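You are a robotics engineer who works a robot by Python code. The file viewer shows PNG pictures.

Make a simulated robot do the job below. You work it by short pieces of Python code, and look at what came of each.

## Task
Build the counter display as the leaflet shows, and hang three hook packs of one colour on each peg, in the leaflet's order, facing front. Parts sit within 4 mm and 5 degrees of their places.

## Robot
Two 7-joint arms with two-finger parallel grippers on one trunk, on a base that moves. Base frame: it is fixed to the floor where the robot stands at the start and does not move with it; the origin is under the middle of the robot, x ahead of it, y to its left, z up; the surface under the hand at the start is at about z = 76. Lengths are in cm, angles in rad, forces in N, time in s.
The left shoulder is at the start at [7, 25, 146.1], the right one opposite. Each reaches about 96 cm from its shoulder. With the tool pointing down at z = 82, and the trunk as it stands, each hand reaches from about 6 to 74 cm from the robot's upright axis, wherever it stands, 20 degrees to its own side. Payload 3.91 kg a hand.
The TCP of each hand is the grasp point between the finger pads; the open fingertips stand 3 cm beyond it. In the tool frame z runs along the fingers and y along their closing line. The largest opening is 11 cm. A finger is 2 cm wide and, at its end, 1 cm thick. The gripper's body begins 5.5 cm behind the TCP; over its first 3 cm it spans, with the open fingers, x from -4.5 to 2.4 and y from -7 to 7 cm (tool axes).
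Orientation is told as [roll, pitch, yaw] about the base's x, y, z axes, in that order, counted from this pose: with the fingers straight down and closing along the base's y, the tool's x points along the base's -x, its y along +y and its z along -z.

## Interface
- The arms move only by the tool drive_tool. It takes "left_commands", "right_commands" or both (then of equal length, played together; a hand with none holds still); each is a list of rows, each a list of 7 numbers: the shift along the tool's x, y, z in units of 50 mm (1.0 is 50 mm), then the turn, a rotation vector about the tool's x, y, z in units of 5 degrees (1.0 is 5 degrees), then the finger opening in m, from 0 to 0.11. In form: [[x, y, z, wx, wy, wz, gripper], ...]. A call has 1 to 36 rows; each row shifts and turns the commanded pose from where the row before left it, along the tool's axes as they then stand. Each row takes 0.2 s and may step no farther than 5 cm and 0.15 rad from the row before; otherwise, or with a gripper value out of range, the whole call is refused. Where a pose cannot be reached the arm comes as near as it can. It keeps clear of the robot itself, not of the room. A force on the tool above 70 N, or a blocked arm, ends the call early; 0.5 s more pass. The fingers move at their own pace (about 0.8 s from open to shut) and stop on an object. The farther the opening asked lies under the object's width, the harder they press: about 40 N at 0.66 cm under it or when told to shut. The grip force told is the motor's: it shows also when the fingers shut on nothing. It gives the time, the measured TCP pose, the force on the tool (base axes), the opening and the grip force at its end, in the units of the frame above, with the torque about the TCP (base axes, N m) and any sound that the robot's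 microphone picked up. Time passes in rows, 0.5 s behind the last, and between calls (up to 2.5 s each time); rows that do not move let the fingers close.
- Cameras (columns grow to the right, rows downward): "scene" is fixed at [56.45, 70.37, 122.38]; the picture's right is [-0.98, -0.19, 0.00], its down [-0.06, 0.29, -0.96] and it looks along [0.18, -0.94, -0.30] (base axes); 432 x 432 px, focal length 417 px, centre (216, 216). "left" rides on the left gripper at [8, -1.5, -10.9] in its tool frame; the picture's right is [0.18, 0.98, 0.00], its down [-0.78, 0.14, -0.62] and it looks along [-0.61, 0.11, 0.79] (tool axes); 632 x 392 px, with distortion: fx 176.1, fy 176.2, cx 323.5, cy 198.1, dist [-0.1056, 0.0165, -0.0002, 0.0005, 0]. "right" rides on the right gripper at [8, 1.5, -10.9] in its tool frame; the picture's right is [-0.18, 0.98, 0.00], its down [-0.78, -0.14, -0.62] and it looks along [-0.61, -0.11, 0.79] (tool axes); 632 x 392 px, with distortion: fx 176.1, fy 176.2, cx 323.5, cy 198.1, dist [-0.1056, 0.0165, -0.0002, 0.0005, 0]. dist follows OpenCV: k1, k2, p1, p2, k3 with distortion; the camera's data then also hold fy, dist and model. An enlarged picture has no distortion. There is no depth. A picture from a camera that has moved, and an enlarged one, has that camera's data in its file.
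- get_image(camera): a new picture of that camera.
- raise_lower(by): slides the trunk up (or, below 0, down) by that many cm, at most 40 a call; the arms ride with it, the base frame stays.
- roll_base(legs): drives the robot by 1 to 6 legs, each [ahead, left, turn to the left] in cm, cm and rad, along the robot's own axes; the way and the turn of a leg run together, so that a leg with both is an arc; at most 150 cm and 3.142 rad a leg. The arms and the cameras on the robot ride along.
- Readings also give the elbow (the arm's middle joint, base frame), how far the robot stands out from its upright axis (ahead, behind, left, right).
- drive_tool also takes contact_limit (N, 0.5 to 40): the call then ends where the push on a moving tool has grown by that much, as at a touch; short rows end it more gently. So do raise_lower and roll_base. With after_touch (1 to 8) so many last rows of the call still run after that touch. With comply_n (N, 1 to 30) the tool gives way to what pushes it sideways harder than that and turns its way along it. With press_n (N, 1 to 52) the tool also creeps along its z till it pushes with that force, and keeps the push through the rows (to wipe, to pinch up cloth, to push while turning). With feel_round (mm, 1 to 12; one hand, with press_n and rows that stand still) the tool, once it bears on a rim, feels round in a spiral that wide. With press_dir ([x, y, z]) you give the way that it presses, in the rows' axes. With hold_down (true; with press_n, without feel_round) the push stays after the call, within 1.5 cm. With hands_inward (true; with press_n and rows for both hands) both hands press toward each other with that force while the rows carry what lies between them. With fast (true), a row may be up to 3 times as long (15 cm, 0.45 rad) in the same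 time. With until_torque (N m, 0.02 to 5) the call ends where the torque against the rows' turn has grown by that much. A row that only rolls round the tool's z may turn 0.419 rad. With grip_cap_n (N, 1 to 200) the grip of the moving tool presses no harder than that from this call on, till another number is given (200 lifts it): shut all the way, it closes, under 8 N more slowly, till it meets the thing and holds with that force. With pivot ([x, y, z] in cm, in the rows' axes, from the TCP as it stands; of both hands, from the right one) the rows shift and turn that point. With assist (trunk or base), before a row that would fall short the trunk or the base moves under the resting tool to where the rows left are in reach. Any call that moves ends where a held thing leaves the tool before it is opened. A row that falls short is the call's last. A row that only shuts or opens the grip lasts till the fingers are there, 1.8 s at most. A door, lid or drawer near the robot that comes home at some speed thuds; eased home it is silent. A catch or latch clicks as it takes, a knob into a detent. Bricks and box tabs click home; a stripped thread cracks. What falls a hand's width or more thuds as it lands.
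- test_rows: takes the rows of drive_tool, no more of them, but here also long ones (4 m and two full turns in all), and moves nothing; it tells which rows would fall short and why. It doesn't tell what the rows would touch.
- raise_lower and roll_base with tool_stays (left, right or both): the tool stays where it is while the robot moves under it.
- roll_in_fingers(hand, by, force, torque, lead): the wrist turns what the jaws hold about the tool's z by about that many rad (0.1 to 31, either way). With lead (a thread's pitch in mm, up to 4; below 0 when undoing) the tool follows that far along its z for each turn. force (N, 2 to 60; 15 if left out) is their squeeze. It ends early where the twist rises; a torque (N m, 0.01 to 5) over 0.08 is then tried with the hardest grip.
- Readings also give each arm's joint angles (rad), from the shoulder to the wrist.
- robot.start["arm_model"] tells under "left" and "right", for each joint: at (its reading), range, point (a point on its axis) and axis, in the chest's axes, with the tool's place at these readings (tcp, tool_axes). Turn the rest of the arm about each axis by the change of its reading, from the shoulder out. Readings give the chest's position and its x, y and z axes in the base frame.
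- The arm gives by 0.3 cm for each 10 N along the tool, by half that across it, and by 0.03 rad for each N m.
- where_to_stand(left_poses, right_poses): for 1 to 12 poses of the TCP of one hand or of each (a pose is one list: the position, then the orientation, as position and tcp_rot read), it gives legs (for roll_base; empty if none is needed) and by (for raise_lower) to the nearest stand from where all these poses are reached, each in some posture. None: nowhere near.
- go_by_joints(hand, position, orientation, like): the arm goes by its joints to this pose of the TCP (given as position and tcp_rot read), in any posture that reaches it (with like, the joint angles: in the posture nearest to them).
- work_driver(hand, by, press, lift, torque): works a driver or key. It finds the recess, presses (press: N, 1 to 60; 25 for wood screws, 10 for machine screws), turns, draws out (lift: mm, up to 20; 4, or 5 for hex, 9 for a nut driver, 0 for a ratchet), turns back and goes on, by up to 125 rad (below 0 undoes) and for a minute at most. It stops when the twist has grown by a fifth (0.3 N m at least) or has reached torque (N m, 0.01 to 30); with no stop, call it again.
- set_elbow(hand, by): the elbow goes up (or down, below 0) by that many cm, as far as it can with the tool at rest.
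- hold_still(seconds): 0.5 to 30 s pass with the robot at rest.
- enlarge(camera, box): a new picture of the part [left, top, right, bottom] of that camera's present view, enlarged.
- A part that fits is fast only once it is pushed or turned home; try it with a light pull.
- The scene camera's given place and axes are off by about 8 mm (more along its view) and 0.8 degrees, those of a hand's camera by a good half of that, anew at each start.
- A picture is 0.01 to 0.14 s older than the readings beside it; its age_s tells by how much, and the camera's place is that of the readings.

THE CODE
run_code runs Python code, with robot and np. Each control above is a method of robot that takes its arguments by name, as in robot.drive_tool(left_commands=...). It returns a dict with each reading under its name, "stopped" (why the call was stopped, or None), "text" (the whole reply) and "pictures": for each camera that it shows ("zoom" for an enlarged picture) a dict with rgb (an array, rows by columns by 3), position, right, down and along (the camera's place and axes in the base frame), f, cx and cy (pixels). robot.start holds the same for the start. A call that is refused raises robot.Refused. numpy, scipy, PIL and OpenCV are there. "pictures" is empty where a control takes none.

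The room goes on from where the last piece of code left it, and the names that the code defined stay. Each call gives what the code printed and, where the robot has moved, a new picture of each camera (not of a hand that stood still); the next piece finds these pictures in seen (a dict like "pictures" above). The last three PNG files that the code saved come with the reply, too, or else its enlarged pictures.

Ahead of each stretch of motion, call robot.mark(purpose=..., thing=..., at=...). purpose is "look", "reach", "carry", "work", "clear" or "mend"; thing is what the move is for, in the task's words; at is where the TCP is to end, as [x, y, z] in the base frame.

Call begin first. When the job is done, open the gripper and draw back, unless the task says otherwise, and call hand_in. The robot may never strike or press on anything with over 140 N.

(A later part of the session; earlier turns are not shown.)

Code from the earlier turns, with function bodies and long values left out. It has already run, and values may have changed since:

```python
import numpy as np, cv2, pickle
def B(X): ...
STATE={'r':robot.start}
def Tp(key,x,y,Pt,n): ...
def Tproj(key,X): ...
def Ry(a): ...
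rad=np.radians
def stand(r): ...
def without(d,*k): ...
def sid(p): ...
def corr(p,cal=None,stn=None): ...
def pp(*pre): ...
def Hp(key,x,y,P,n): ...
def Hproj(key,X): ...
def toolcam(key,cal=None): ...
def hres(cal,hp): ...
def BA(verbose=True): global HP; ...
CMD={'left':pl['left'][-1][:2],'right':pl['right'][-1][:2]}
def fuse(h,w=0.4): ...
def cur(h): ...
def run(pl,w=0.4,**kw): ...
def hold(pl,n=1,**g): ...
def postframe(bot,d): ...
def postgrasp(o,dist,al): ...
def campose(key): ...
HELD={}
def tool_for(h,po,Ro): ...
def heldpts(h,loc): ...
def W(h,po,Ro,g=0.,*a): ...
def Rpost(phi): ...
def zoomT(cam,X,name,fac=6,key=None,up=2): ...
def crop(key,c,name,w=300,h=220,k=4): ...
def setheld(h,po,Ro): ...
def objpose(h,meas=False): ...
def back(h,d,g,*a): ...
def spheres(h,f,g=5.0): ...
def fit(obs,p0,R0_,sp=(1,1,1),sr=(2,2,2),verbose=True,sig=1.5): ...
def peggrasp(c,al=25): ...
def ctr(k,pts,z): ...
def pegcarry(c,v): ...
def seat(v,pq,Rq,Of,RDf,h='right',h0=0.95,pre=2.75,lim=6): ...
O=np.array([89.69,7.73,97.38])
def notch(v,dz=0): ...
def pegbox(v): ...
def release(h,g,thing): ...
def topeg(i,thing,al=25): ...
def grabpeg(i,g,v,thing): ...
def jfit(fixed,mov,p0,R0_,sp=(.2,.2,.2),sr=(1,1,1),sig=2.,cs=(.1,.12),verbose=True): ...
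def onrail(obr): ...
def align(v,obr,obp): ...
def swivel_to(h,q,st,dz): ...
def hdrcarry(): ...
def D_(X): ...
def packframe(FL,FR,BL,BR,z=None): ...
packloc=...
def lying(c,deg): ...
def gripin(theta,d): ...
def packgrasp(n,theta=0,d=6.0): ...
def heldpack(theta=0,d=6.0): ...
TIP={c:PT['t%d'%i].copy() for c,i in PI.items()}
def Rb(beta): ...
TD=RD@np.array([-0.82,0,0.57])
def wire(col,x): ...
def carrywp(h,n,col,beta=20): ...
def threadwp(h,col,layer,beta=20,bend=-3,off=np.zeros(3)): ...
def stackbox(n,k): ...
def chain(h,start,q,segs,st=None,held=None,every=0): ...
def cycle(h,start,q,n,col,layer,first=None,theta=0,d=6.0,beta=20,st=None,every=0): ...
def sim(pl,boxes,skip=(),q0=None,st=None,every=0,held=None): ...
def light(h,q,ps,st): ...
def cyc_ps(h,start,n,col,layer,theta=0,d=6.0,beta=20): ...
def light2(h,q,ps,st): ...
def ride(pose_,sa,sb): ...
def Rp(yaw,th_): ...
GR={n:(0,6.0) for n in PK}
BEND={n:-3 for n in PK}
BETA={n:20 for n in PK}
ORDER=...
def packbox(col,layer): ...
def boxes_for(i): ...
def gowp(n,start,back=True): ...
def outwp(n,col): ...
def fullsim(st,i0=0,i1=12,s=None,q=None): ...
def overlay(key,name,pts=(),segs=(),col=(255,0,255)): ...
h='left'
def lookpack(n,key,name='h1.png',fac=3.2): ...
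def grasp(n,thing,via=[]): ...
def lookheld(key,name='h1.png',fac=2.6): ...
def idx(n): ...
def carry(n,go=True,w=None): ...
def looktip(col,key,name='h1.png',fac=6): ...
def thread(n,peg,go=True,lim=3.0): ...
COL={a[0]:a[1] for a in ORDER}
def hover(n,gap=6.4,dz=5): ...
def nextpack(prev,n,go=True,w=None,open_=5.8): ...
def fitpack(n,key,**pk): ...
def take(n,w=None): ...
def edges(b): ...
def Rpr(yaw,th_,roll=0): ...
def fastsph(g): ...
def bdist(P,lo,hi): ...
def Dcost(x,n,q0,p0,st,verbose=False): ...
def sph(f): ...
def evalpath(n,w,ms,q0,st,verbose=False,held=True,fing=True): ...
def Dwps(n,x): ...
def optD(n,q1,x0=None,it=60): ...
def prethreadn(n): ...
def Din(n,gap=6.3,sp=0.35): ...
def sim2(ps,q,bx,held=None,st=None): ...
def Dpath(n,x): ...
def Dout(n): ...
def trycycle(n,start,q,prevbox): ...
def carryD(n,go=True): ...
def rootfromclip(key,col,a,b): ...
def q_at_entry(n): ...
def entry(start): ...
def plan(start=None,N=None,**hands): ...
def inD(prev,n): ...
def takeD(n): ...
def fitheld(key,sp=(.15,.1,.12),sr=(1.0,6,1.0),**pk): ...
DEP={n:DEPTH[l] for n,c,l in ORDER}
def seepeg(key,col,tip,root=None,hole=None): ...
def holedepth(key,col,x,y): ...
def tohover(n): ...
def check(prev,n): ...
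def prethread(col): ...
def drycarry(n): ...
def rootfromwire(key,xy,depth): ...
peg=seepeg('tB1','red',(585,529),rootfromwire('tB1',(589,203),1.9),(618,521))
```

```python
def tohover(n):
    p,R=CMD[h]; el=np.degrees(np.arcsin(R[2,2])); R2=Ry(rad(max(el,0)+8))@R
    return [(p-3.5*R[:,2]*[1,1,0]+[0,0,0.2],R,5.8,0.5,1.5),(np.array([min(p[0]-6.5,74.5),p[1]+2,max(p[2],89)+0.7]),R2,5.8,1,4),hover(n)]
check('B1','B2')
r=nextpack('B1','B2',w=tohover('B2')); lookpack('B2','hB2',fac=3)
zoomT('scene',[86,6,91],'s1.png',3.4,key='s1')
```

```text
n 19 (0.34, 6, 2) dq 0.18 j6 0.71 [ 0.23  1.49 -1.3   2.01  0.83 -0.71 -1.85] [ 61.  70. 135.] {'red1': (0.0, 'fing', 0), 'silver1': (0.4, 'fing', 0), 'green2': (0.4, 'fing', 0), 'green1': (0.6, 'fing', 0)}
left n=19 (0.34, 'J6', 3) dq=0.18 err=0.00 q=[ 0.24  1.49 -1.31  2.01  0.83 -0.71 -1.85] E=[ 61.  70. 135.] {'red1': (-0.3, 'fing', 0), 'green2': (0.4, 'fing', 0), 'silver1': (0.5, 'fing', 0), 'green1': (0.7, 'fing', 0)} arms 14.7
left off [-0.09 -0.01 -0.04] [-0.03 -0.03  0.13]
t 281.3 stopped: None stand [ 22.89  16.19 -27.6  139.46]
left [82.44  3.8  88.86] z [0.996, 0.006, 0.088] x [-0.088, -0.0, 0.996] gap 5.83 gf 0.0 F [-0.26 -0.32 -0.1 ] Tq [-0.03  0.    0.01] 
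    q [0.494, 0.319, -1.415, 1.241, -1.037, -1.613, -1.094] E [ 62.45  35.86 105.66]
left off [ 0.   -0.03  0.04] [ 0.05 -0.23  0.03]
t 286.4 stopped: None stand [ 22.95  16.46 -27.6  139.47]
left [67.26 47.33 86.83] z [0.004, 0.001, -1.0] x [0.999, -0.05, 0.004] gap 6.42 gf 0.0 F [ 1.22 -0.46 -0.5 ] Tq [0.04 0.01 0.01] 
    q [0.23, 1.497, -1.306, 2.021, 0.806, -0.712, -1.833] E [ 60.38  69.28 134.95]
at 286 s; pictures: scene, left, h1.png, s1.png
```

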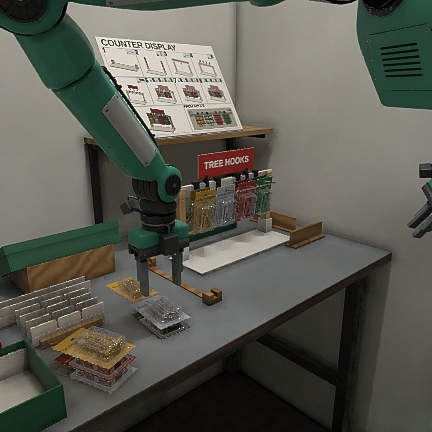

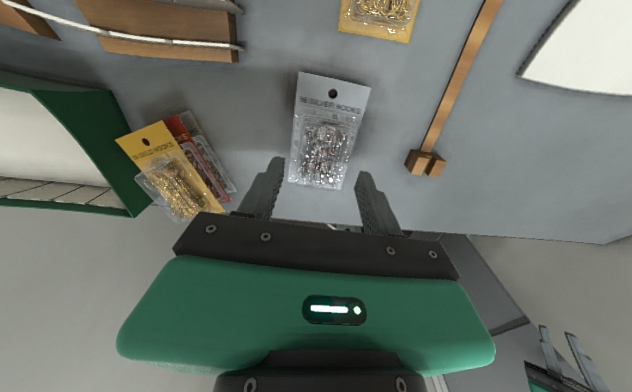

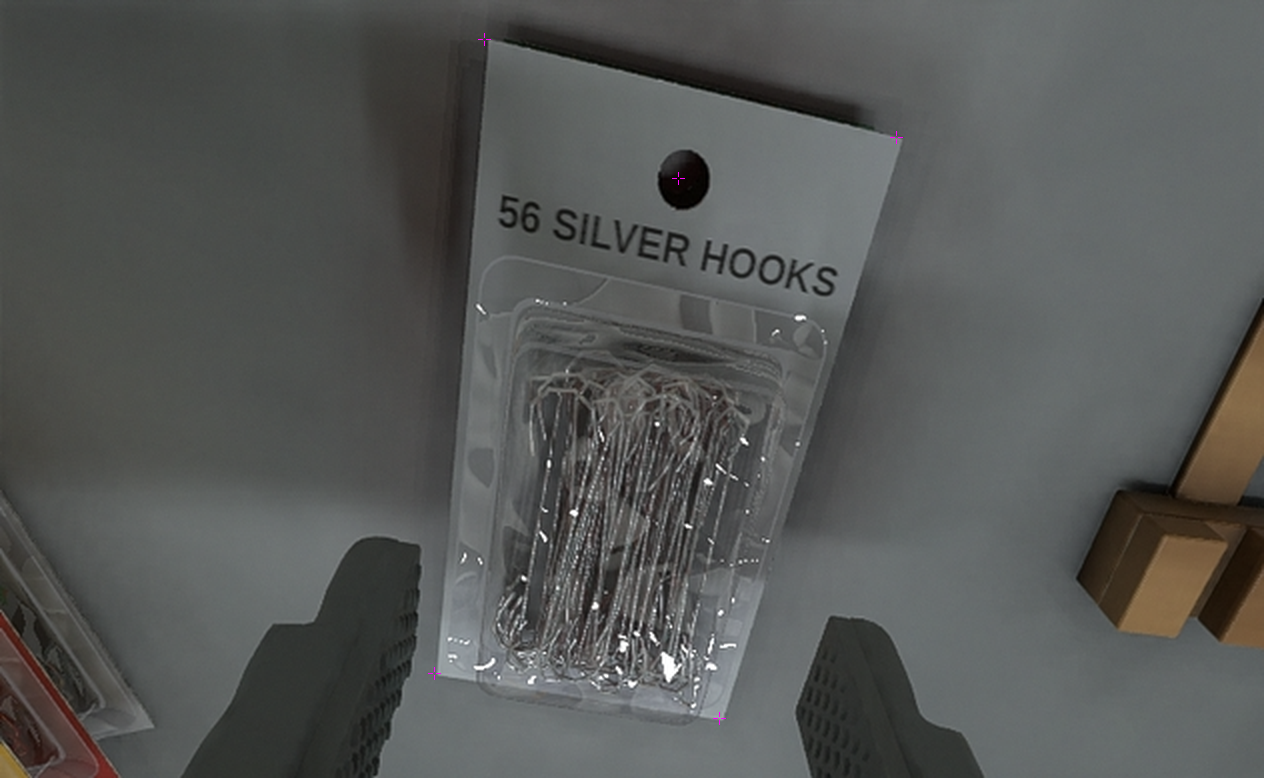

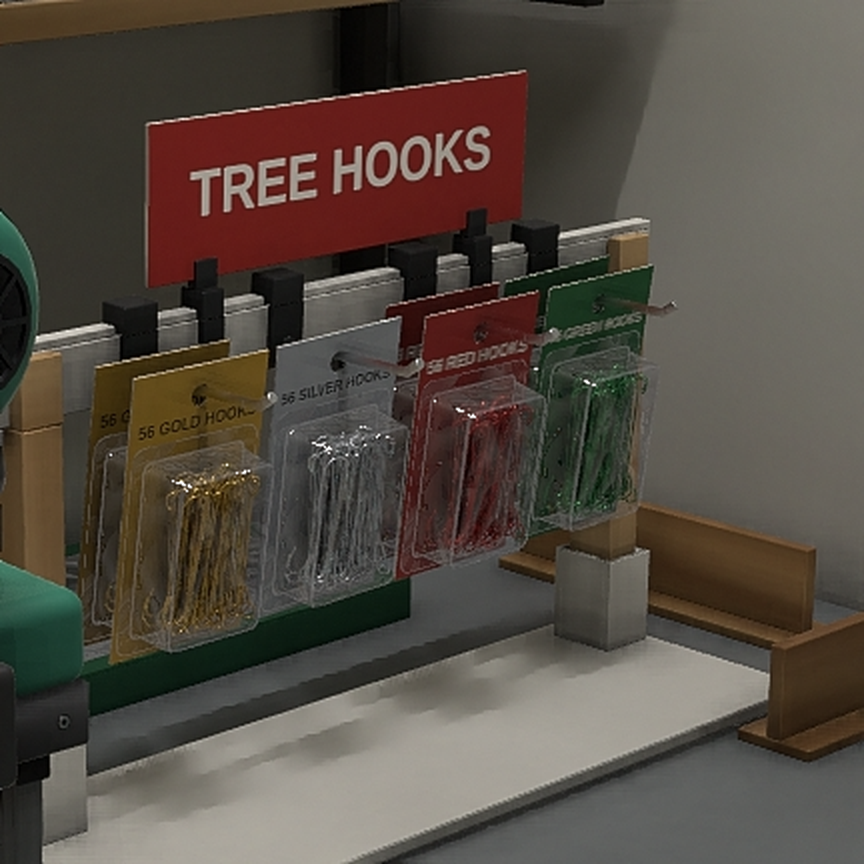

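```python
print([holedepth('s1',*a) for a in [('gold',199,394),('silver',339,361),('red',481,332),('green',599,302)]])
fitpack('B2','hB2',TL=(488,39),TR=(903,139),BL=(438,675),BR=(724,718),H=(684,180))
drycarry('B2')
r=take('B2')
```

```text
[(np.float64(4.26), array([85.39, 19.71, 95.17])), (np.float64(3.85), array([85.82, 11.72, 95.11])), (np.float64(4.3), array([85.4 ,  3.71, 95.14])), (np.float64(3.99), array([85.75, -4.29, 95.2 ]))]
fit [73.26 46.96 78.53] d [ 0.01 -0.09  0.07] [ 0.14 -0.27  0.02] sd [0.01 0.01 0.06] [0.42 0.33 0.12] res [1, 1, -1, -1, 0, 0, -1, 1, 0, -1]
B2 [73.11 47.07 78.43] -2.913944141617545
n 17 (0.31, 6, 12) dq 0.18 j6 0.69 [ 0.39  0.58 -1.36  1.82 -0.68 -1.65 -1.31] [ 62.  47. 108.] {'h-B': (0.4, 0), 'B': (0.6, 'fing', 0), 'h-w2': (0.6, 16), 'h-gold2': (2.3, 16), 'h-red2': (2.3, 16)}
left off [-0.12 -0.07  0.11] [ 0.04 -0.29  0.05]
t 288.8 stopped: None stand [ 22.95  16.46 -27.6  139.47]
left [67.   47.3  81.87] z [0.005, 0.001, -1.0] x [0.999, -0.05, 0.005] gap 6.42 gf 0.1 F [-0.96 -0.72  0.5 ] Tq [0.02 0.02 0.02] 
    q [0.202, 1.391, -1.321, 1.899, 0.756, -0.677, -1.824] E [ 60.92  68.27 130.65]
left off [-0.11 -0.07  0.11] [ 0.11  0.05 -0.14]
t 290.2 stopped: None stand [ 22.94  16.46 -27.6  139.47]
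left [66.99 47.29 81.89] z [0.0, 0.002, -1.0] x [0.999, -0.053, 0.0] gap 4.93 gf 10.7 F [0.2 0.4 0.7] Tq [ 0.01 -0.01  0.02] 
    q [0.204, 1.391, -1.321, 1.897, 0.766, -0.675, -1.833] E [ 60.92  68.27 130.65]
left n=17 (0.31, 'J6', 13) dq=0.18 err=0.00 q=[ 0.39  0.58 -1.36  1.82 -0.68 -1.65 -1.32] E=[ 62.  47. 108.] {'held-B': (0.0, 0), 'B': (0.3, 'fing', 0)} arms 14.6
left off [-0.01 -0.16 -0.05] [-0.    0.21  0.12]
t 294.6 stopped: None stand [ 22.75  16.26 -27.6  139.38]
left [75.25 11.52 91.78] z [0.938, 0.006, -0.346] x [0.346, 0.002, 0.938] gap 4.93 gf 10.1 F [-0.2  0.6 -0.2] Tq [-0.02  0.04  0.02] 
    q [0.389, 0.592, -1.36, 1.838, -0.679, -1.653, -1.314] E [ 62.17  47.05 107.93]
hole px [603.11 536.44] tip px [562.34 514.04] hole [80.45 11.56 96.26]
at 295 s; pictures: scene, left, h1.png
```

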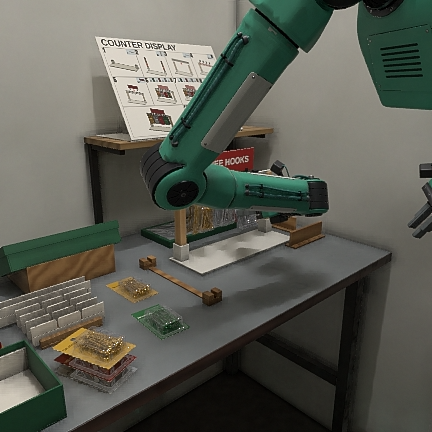

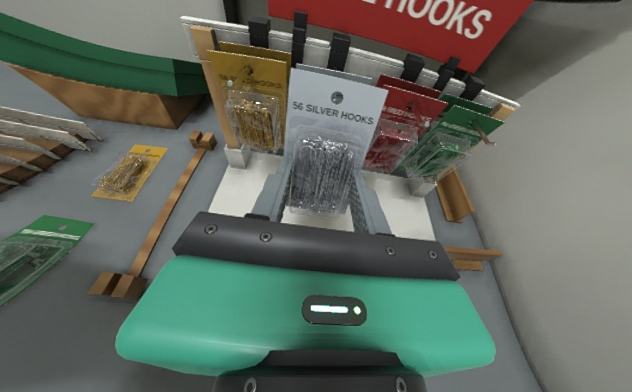

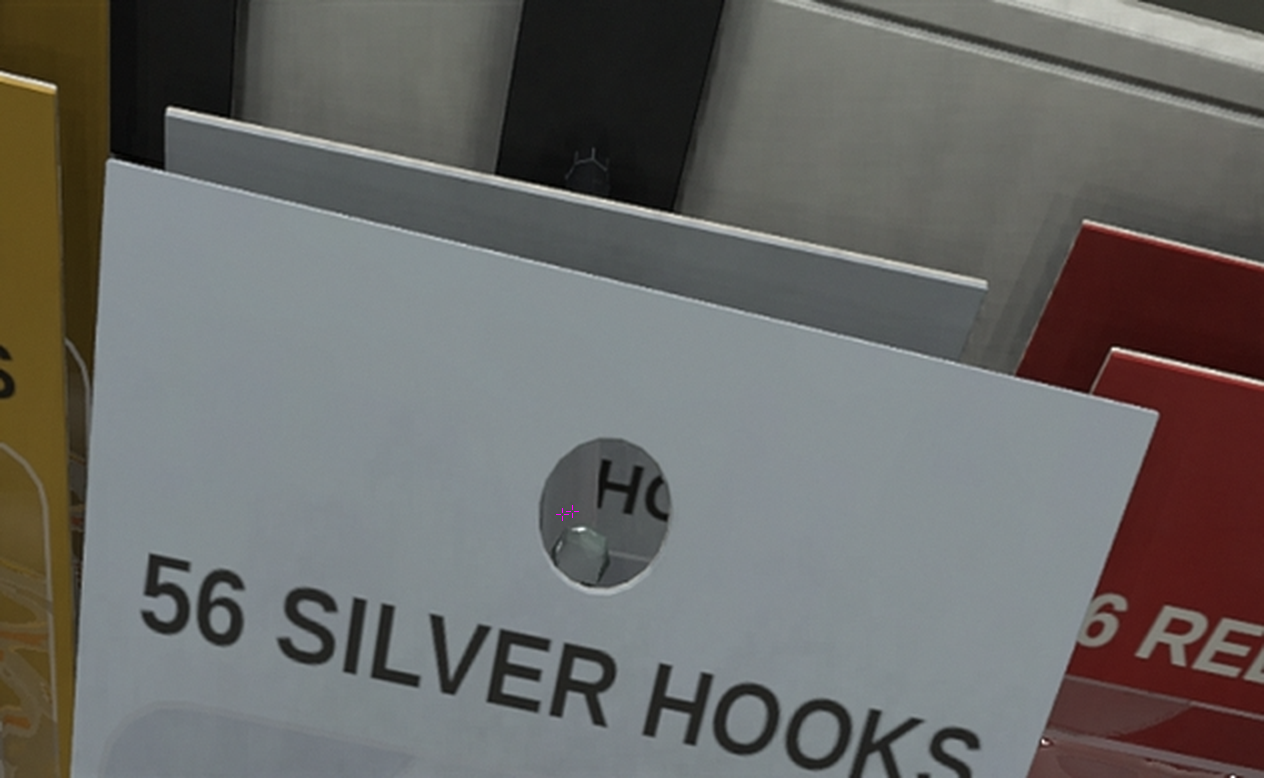

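```python
peg=seepeg('tB2','silver',(581,557),(589,168),(605,516))
r=thread('B2',peg); looktip('silver','eB2',fac=3)
```

```text
hole d [ 0.12 -0.02  0.  ]
meas tip [81.11 11.56 95.62] [-0.07 -0.2  -0.23] root [88.74 11.6  95.26] [-0.07 -0.13 -0.24] cmd-meas [0.11 0.14 0.12]
tip [81.21 11.7  95.74] knee [81.93 11.71 95.22] root [88.85 11.76 95.41] hole now [80.48 11.68 96.42]
left n=15 (0.36, 'J6', 0) dq=0.05 err=0.00 q=[ 0.46  0.49 -1.43  1.38 -1.03 -1.62 -1.05] E=[ 63.  43. 107.] {'held-gold1': (1.0, 13), 'held-red1': (1.0, 13), 'held-gold2': (1.0, 15), 'held-red2': (1.0, 6)} arms 17.5
[[80.48 80.72 81.   81.34 81.68 81.98 82.35 82.77 83.18 83.58 83.97 84.35 84.72 85.09 85.44 85.61]
 [11.68 11.69 11.7  11.7  11.71 11.71 11.71 11.71 11.72 11.72 11.72 11.73 11.73 11.73 11.74 11.74]
 [96.42 96.13 95.83 95.6  95.36 95.2  95.23 95.27 95.29 95.3  95.3  95.29 95.27 95.23 95.18 95.15]]
left off [ 0.06 -0.01 -0.03] [ 0.27 -0.08  0.07]
t 298.6 stopped: None stand [ 22.84  16.23 -27.6  139.51]
left [82.89 11.7  88.73] z [0.996, 0.005, 0.089] x [-0.089, -0.005, 0.996] gap 4.93 gf 9.9 F [ 0.22  0.54 -0.4 ] Tq [ 0.01 -0.02  0.01] 
    q [0.454, 0.496, -1.436, 1.391, -1.035, -1.632, -1.052] E [ 63.    42.95 106.91]
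hole px [622.04 478.5 ] tip px [656.45 423.01] hole [85.67 11.7  95.12]
at 299 s; pictures: scene, left, h1.png
```

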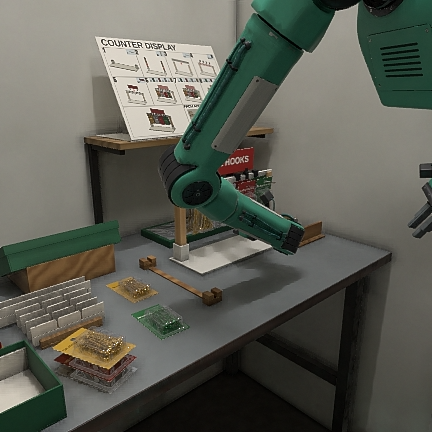

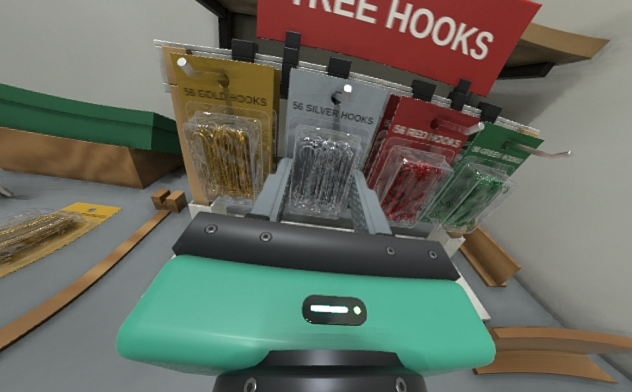

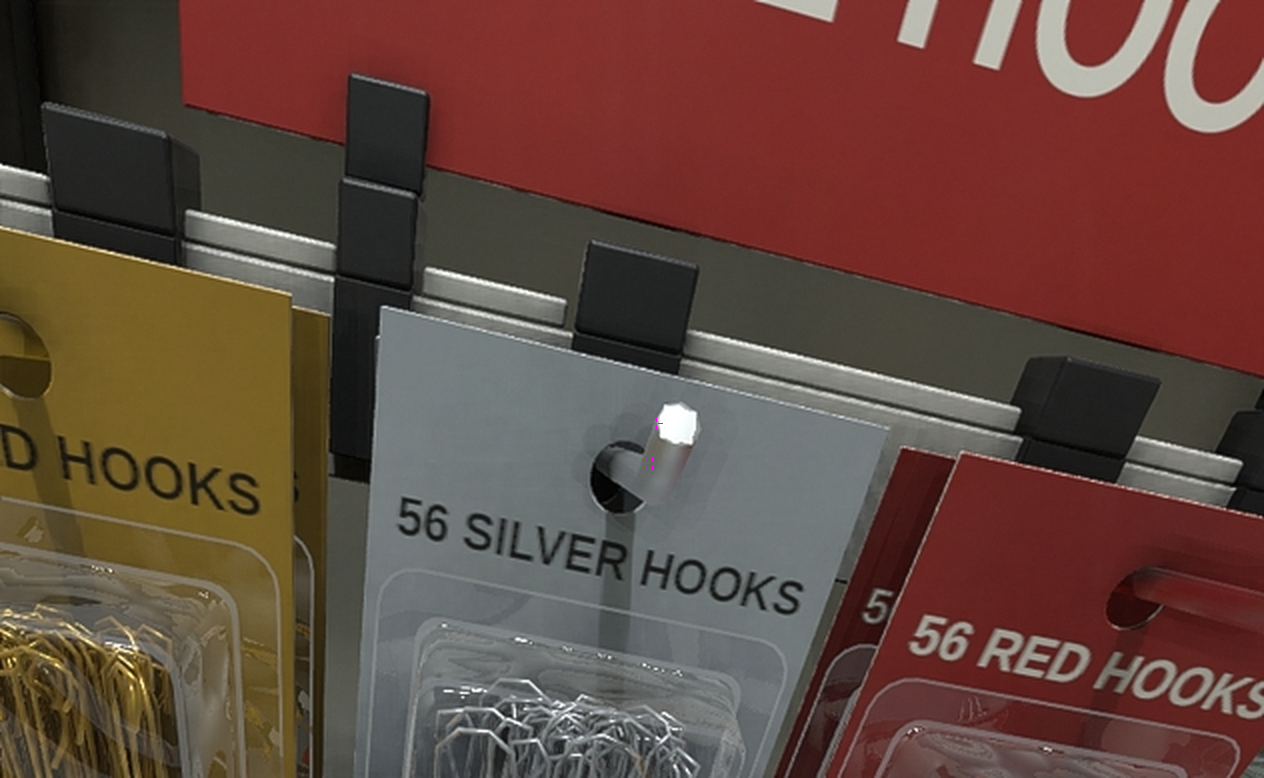

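```python
check('B2','B3')
r=nextpack('B2','B3',w=tohover('B3')); lookpack('B3','hB3',fac=3)
zoomT('scene',[86,6,91],'s1.png',3.4,key='s1')
```

```text
n 19 (0.32, 6, 3) dq 0.19 j6 0.68 [ 0.34  1.45 -1.43  1.95  0.8  -0.68 -1.84] [ 61.  69. 133.] {'silver1': (-0.3, 'fing', 0), 'gold2': (0.2, 'fing', 0), 'red2': (0.2, 'fing', 0), 'gold1': (0.3, 'fing', 0), 'red1': (0.3, 'fing', 0)}
left n=19 (0.32, 'J6', 4) dq=0.19 err=0.00 q=[ 0.34  1.45 -1.43  1.95  0.8  -0.68 -1.84] E=[ 61.  69. 133.] {'silver1': (-0.6, 'fing', 0), 'gold2': (0.1, 'fing', 0), 'red2': (0.1, 'fing', 0), 'red1': (0.5, 'fing', 0), 'gold1': (0.6, 'fing', 0)} arms 19.4
left off [ 0.08  0.01 -0.01] [0.28 0.04 0.13]
t 298.9 stopped: None stand [ 22.84  16.23 -27.6  139.51]
left [82.91 11.72 88.75] z [0.996, 0.006, 0.087] x [-0.087, -0.005, 0.996] gap 5.83 gf 0.1 F [0.06 0.42 0.6 ] Tq [-0.01 -0.01 -0.03] 
    q [0.454, 0.497, -1.436, 1.391, -1.035, -1.63, -1.052] E [ 63.15  42.77 107.53]
left off [-0.08  0.14  0.13] [ 0.03 -0.46 -0.2 ]
t 304.0 stopped: None stand [ 22.8   16.38 -27.6  139.41]
left [67.18 47.49 84.62] z [0.008, 0.001, -1.0] x [0.999, -0.054, 0.008] gap 6.42 gf 0.0 F [-0.36  0.48 -0.4 ] Tq [-0.01  0.01  0.02] 
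    q [0.319, 1.456, -1.424, 1.97, 0.775, -0.684, -1.813] E [ 61.05  68.98 133.24]
at 304 s; pictures: scene, left, h1.png, s1.png
```

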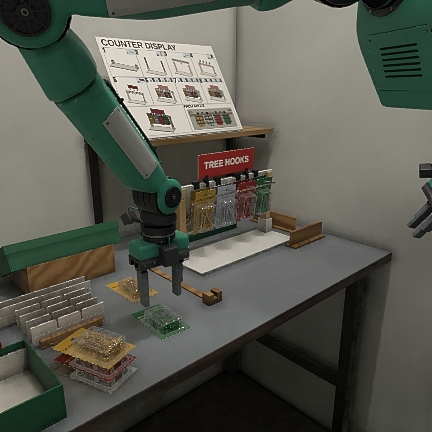

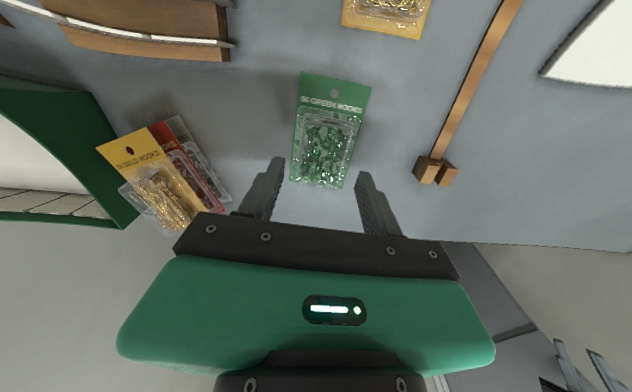

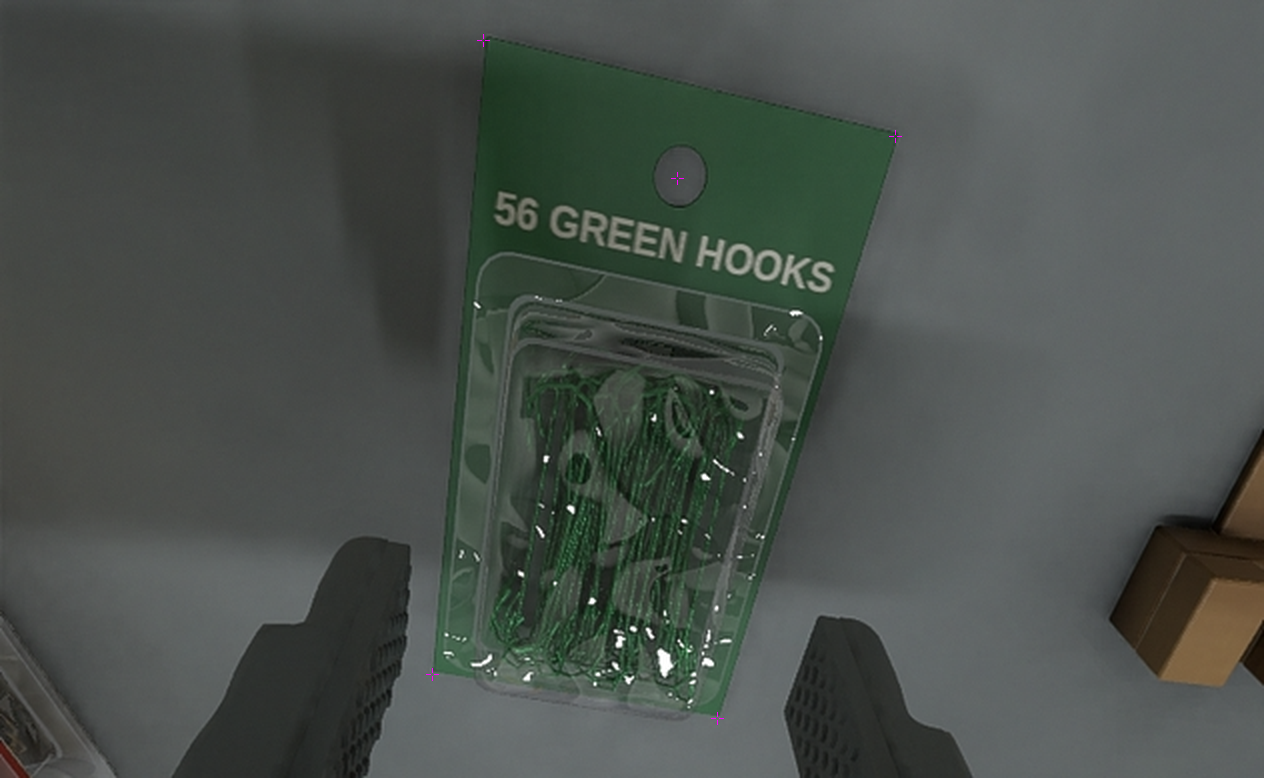

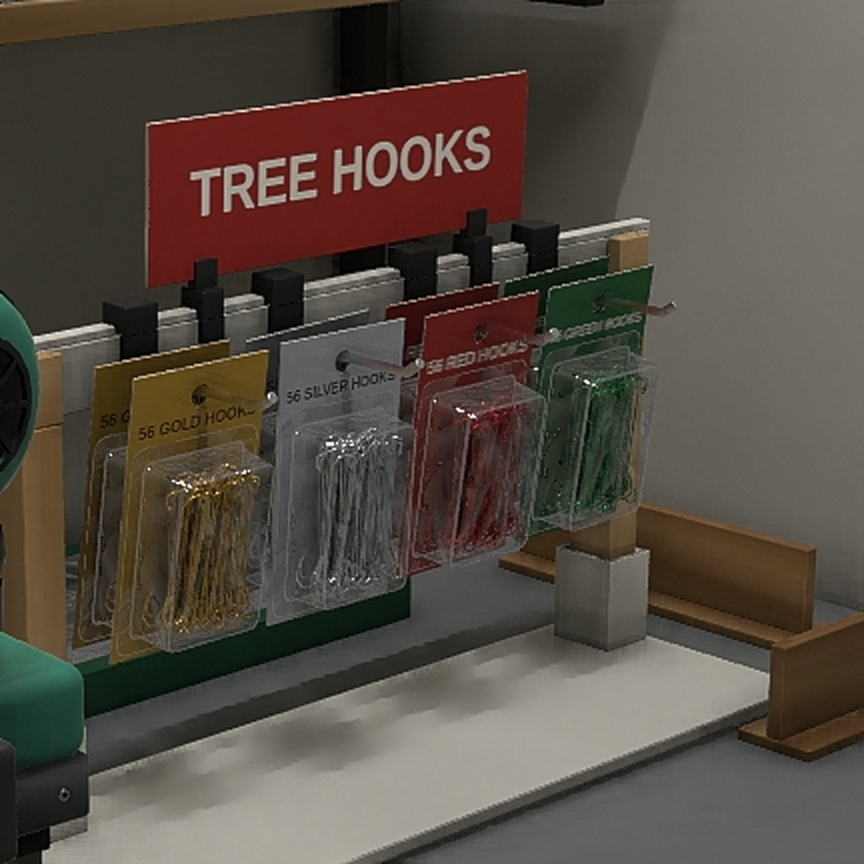

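```python
print([holedepth('s1',*a) for a in [('gold',199,394),('silver',343,361),('red',481,332),('green',599,302)]])
fitpack('B3','hB3',TL=(486,37),TR=(897,133),BL=(434,672),BR=(719,715),H=(681,176))
DEP.update(B3=6.55,C1=6.75,C2=6.75,C3=6.6); BEND.update(B3=-6,C1=-6,C2=-6,C3=-6)
for k in TIP: TIP[k][2]=95.8
def thread(n,peg,go=True,lim=3.0):
    i=idx(n); _,col,l=ORDER[i]; t,k,ro=peg; b=BETA[n]; dz=np.array([0,0,-0.04])
    e=ro+(k-ro)*(DEP[n]-0.86)/np.linalg.norm(k-ro)+[0,0,-0.17]; td=(t-k)/np.linalg.norm(t-k); k2=k+dz+[0.05,0,0.04]
    w=[W(h,t+0.35*td+dz,Rb(b),0,0.12,0.2),W(h,k2,Rb(b),0,0.12,0.25),W(h,0.4*k2+0.6*e+[0,0,0.02],Rb(0.55*b+0.45*BEND[n]),0,0.4,2),W(h,e,Rb(BEND[n]),0,0.4)]
    pl=plan(left=w); sim2(pl[h],np.array(STATE['r']['left_joint angles']),without(boxes_for(i),'w1','w2','w3','w4',col+'1',col+'2'))
    t_,Rr=HELD[h]; print(np.array([p+R@t_ for p,R,_ in pl[h]]).round(2).T)
    if not go: return
    robot.mark(purpose='carry',thing=col+' hook pack',at=list(B(w[-1][0])))
    return run(pl,w=0,contact_limit=lim)
drycarry('B3')
r=take('B3')
```

```text
[(np.float64(4.26), array([85.39, 19.71, 95.17])), (np.float64(4.09), array([85.59, 11.71, 95.15])), (np.float64(4.3), array([85.4 ,  3.71, 95.14])), (np.float64(3.99), array([85.75, -4.29, 95.2 ]))]
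fit [73.3  47.02 76.13] d [ 0.05 -0.03 -0.03] [ 0.17 -0.16 -0.03] sd [0.01 0.01 0.06] [0.42 0.32 0.12] res [0, 0, 0, 0, 0, 0, 0, 1, -1, -1]
B3 [73.15 46.99 76.02] -2.7937694247040095
n 22 (0.24, 6, 16) dq 0.13 j6 0.65 [ 0.63  0.23 -1.49  1.48 -0.52 -1.71 -1.29] [ 64.  31. 108.] {'h-table': (0.3, 0), 'table': (0.5, 'fing', 0), 'h-w4': (0.6, 21), 'h-railS': (1.2, 4), 'railS': (1.5, 'fing', 4), 'h-green2': (2.0, 21), 'h-red2': (2.3, 21)}
left off [0.01 0.   0.07] [0.35 0.16 0.21]
t 306.5 stopped: None stand [ 22.82  16.37 -27.6  139.41]
left [67.17 47.28 79.42] z [-0.003, 0.006, -1.0] x [0.999, -0.045, -0.003] gap 6.42 gf 0.0 F [ 0.24 -0.32  0.4 ] Tq [ 0.02 -0.04  0.02] 
    q [0.293, 1.342, -1.438, 1.831, 0.756, -0.649, -1.813] E [ 61.75  67.67 128.99]
left off [ 0.   -0.03  0.06] [-0.18  0.15  0.06]
t 308.1 stopped: None stand [ 22.81  16.37 -27.6  139.41]
left [67.16 47.26 79.43] z [-0.003, -0.002, -1.0] x [0.999, -0.047, -0.003] gap 4.95 gf 9.8 F [-0.2 -0.4  0.6] Tq [0.03 0.01 0.  ] 
    q [0.293, 1.344, -1.438, 1.829, 0.757, -0.641, -1.817] E [ 61.75  67.67 128.99]
left n=22 (0.24, 'J6', 17) dq=0.13 err=0.00 q=[ 0.62  0.23 -1.49  1.48 -0.52 -1.71 -1.29] E=[ 64.  31. 108.] {'held-table': (-0.1, 0), 'table': (0.2, 'fing', 0), 'held-railS': (1.2, 5)} arms 10.2
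left off [-0.08 -0.09  0.01] [ 0.14 -0.02  0.04]
t 313.5 stopped: None stand [ 22.81  16.16 -27.6  139.37]
left [75.27 -4.39 91.79] z [0.94, 0.005, -0.342] x [0.342, -0.001, 0.94] gap 4.95 gf 10.1 F [-0.04  0.72 -0.3 ] Tq [-0.01 -0.01 -0.01] 
    q [0.632, 0.236, -1.51, 1.499, -0.511, -1.73, -1.286] E [ 64.59  30.87 107.62]
hole px [613.24 496.37] tip px [568.98 516.31] hole [80.45 -4.37 96.29]
at 314 s; pictures: scene, left, h1.png
```

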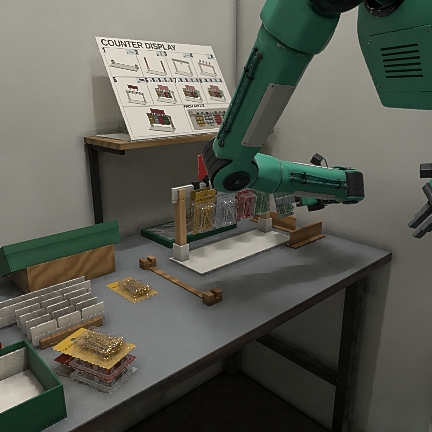

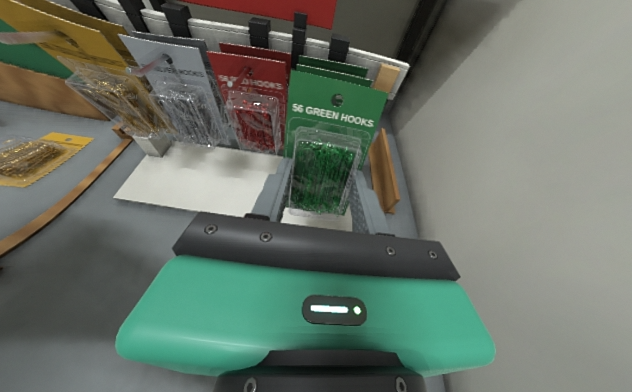

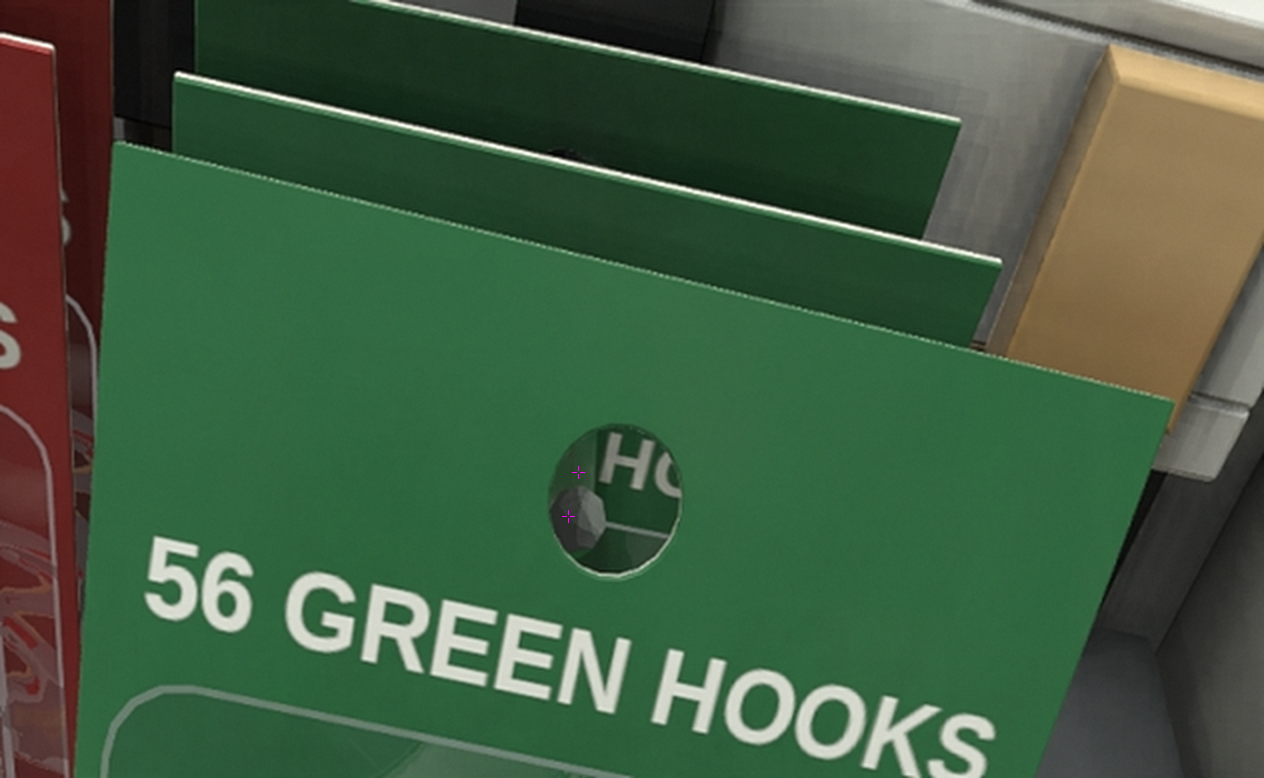

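```python
peg=seepeg('tB3','green',(579,517),None,(615,500)); peg=(peg[0],peg[1],peg[1]+[6.9,0.05,0.1])
r=thread('B3',peg); looktip('green','eB3',fac=3)
```

```text
hole d [-0.02  0.02  0.  ]
meas tip [81.21 -4.29 95.84] [-0.06 -0.07  0.04] root [88.82 -4.34 95.54] [-0.06 -0.07  0.04] cmd-meas [ 0.08  0.11 -0.15]
tip [81.3  -4.18 95.69] knee [82.02 -4.18 95.17] root [88.9  -4.24 95.4 ] hole now [80.5  -4.32 96.27]
n 15 (0.3, 6, 0) dq 0.05 j6 1.67 [ 0.65  0.12 -1.65  1.03 -0.83 -1.71 -1.02] [ 63.  26. 107.] {'red2': (0.2, 'fing', 12), 'red1': (1.8, 'fing', 14), 'pegs': (2.4, 'bbox', 14)}
[[80.5  80.8  81.13 81.49 81.85 82.1  82.26 82.43 82.58 82.72 82.84 82.94 83.03 83.12 83.19 83.23]
 [-4.32 -4.24 -4.18 -4.18 -4.18 -4.18 -4.18 -4.18 -4.18 -4.18 -4.18 -4.18 -4.18 -4.18 -4.18 -4.18]
 [96.27 96.03 95.77 95.54 95.31 95.17 95.17 95.16 95.14 95.12 95.11 95.11 95.1  95.08 95.04 95.02]]
left off [0.18 0.14 0.13] [ 0.2  -0.11  0.13]
t 316.9 stopped: None stand [ 22.82  16.15 -27.6  139.37]
left [80.72 -4.03 88.85] z [0.994, 0.006, 0.107] x [-0.107, -0.004, 0.994] gap 4.95 gf 9.9 F [-0.64  0.52 -0.7 ] Tq [-0.01  0.01  0.04] 
    q [0.644, 0.129, -1.639, 1.047, -0.841, -1.717, -1.033] E [ 63.36  26.64 107.47]
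hole px [623.37 490.13] tip px [650.66 432.22] hole [83.39 -4.05 95.15]
at 317 s; pictures: scene, left, h1.png
```

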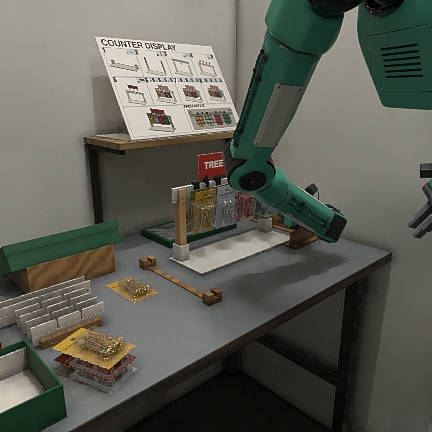

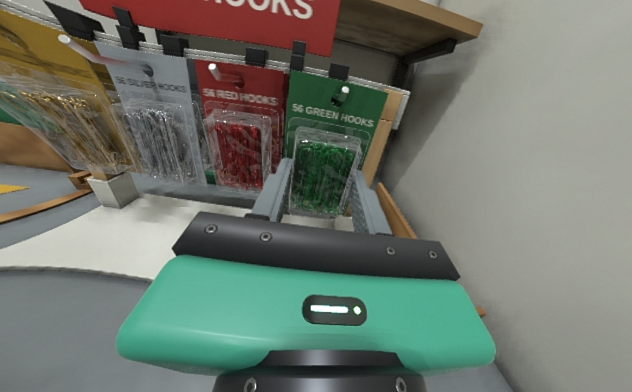

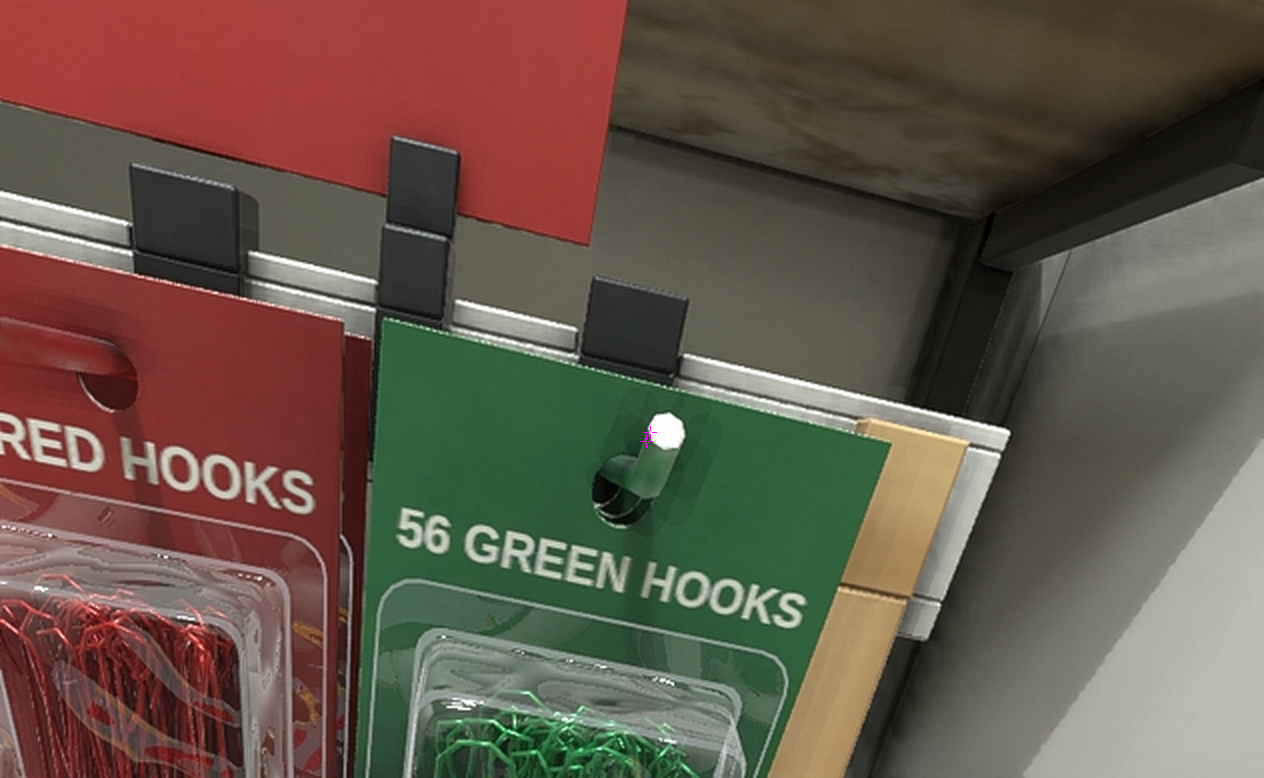

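```python
def tohover(n):
    p,R=CMD[h]; R2=Ry(rad(14))@R
    return [(p-3.5*R[:,2]*[1,1,0]+[0,0,0.2],R,5.8,0.5,1.5),(np.array([min(p[0]-6.5,74.),p[1]+2,max(p[2],89)+1]),R2,5.8,1,4),hover(n)]
q=check('B3','C1')
s=hover('C1'); qq=q
for n in ('C1','C2','C3'):
    keep=HELD[h]; HELD[h]=heldpack(); g=packgrasp(n); i=idx(n); bx=boxes_for(i)
    if n!='C1':
        p,R,_=s; ps=plan(start={h:s},left=[(p-3.5*R[:,2]*[1,1,0],R,5.8,0.5,1.5),(np.array([74.,p[1]+2,90]),Ry(rad(14))@R,5.8,1,4),hover(n)])[h]; qq=sim2(ps,qq,without(bx,'gold3','red3')); s=ps[-1]
    ps=plan(start={h:s},left=[g+(6.4,)])[h]; qq=sim2(ps,qq,bx)
    ps=plan(start={h:g+(0,)},left=outwp(n,COL[n])+threadwp(h,COL[n],3,20,-6))[h]; qq=sim2(ps,qq,without(bx,'w1','w2','w3','w4'),heldpts(h,packloc)); s=ps[-1]; HELD[h]=keep
```

```text
n 26 (0.21, 6, 6) dq 0.16 j6 0.21 [-0.06  1.75 -1.38  1.92  0.67 -0.21 -1.35] [ 60.  70. 145.] {'green2': (-0.4, 'fing', 0), 'red2': (0.2, 'fing', 0), 'green1': (2.0, 'fing', 0), 'red1': (2.1, 'fing', 0)}
n 5 (0.61, 4, 0) dq 0.04 j6 0.21 [-0.06  1.63 -1.38  1.8   0.66 -0.22 -1.36] [ 60.  70. 140.] {'C': (0.3, 'fing', 4)}
n 33 (0.27, 4, 9) dq 0.21 j6 0.22 [ 0.42  0.66 -1.54  1.53 -1.04 -1.73 -0.97] [ 63.  49. 109.] {'h-gold2': (-0.7, 32), 'gold2': (-0.1, 'fing', 32), 'silver2': (0.4, 'fing', 32), 'h-C': (0.4, 0), 'C': (0.7, 'fing', 0), 'h-silver2': (1.1, 24), 'h-gold1': (1.6, 32), 'h-silver1': (1.9, 32), 'h-box': (2.1, 0), 'gold1': (2.3, 'fing', 32)}
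n 19 (0.23, 6, 2) dq 0.22 j6 0.21 [-0.05  1.69 -1.39  1.87  0.66 -0.21 -1.36] [ 60.  70. 142.] {'gold2': (0.2, 'fing', 0), 'silver2': (0.6, 'fing', 0)}
n 5 (0.66, 4, 0) dq 0.04 j6 0.22 [-0.05  1.57 -1.39  1.74  0.66 -0.22 -1.38] [ 59.  70. 137.] {'C': (0.3, 'fing', 4)}
n 36 (0.24, 6, 17) dq 0.19 j6 0.22 [ 0.56  0.32 -1.58  1.27 -0.94 -1.74 -1.06] [ 64.  35. 107.] {'h-red2': (-0.7, 35), 'red2': (-0.1, 'fing', 35), 'green3': (0.3, 'fing', 28), 'green2': (0.4, 'fing', 35), 'silver2': (0.4, 'fing', 35), 'h-C': (0.4, 0), 'C': (0.7, 'fing', 0), 'h-green2': (1.0, 33), 'h-silver2': (1.0, 33), 'h-green3': (1.0, 22), 'h-red1': (1.6, 35), 'h-green1': (1.9, 35), 'h-silver1': (1.9, 35), 'h-divid': (2.1, 4), 'h-box': (2.1, 0), 'red1': (2.3, 'fing', 35)}
n 24 (0.21, 6, 2) dq 0.18 j6 0.22 [ 0.04  1.63 -1.47  1.81  0.67 -0.22 -1.38] [ 59.  70. 140.] {'red2': (0.2, 'fing', 0), 'green3': (0.3, 'fing', 0), 'green2': (0.6, 'fing', 0), 'silver2': (0.6, 'fing', 0)}
n 5 (0.71, 4, 0) dq 0.04 j6 0.22 [ 0.04  1.51 -1.48  1.68  0.66 -0.22 -1.39] [ 59.  70. 135.] {'table': (0.3, 'fing', 4)}
n 35 (0.28, 6, 16) dq 0.20 j6 0.22 [ 0.48  0.49 -1.53  1.42 -1.01 -1.73 -1.04] [ 63.  42. 107.] {'h-silver2': (-0.7, 34), 'silver2': (-0.1, 'fing', 34), 'red3': (0.2, 'fing', 27), 'red2': (0.3, 'fing', 34), 'gold3': (0.4, 'fing', 27), 'h-table': (0.4, 0), 'gold2': (0.5, 'fing', 33), 'table': (0.7, 'fing', 0), 'h-red2': (0.9, 32), 'h-red3': (0.9, 24), 'h-gold3': (1.0, 20), 'h-gold2': (1.1, 32), 'h-divid': (1.5, 4), 'h-silver1': (1.6, 34), 'h-gold1': (1.9, 34), 'h-red1': (1.9, 34), 'h-box': (2.1, 0), 'silver1': (2.3, 'fing', 34)}
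at 317 s; pictures: none, as the robot has not moved
```

```python
r=nextpack('B3','C1',w=tohover('C1')); lookpack('C1','hC1',fac=2.8)
zoomT('scene',[85,6,91],'s1.png',3.4,key='s1')
```

```text
left n=26 (0.21, 'J6', 7) dq=0.16 err=0.00 q=[-0.06  1.75 -1.38  1.92  0.67 -0.21 -1.35] E=[ 60.  70. 145.] {'green2': (-0.8, 'fing', 0), 'red2': (0.4, 'fing', 0), 'green1': (1.7, 'fing', 0), 'red1': (1.9, 'fing', 0)} arms 10.1
left off [0.16 0.12 0.14] [0.23 0.   0.25]
t 317.7 stopped: None stand [ 22.81  16.16 -27.6  139.37]
left [80.69 -4.05 88.86] z [0.994, 0.008, 0.105] x [-0.104, -0.005, 0.995] gap 5.86 gf 0.1 F [ 0.7 -0.1  0.5] Tq [0.02 0.   0.  ] 
    q [0.644, 0.129, -1.639, 1.047, -0.84, -1.717, -1.035] E [ 63.36  26.64 107.47]
left off [ 0.08 -0.05  0.12] [-0.13  0.01 -0.11]
t 324.7 stopped: None stand [ 22.74  16.58 -27.6  139.43]
left [61.72 64.01 89.21] z [-0.0, -0.002, -1.0] x [0.936, 0.352, -0.001] gap 6.64 gf 0.1 F [-0.78  0.54  0.3 ] Tq [ 0.02  0.   -0.04] 
    q [-0.087, 1.758, -1.363, 1.927, 0.618, -0.202, -1.299] E [ 59.72  69.49 144.8 ]
at 325 s; pictures: scene, left, h1.png, s1.png
```

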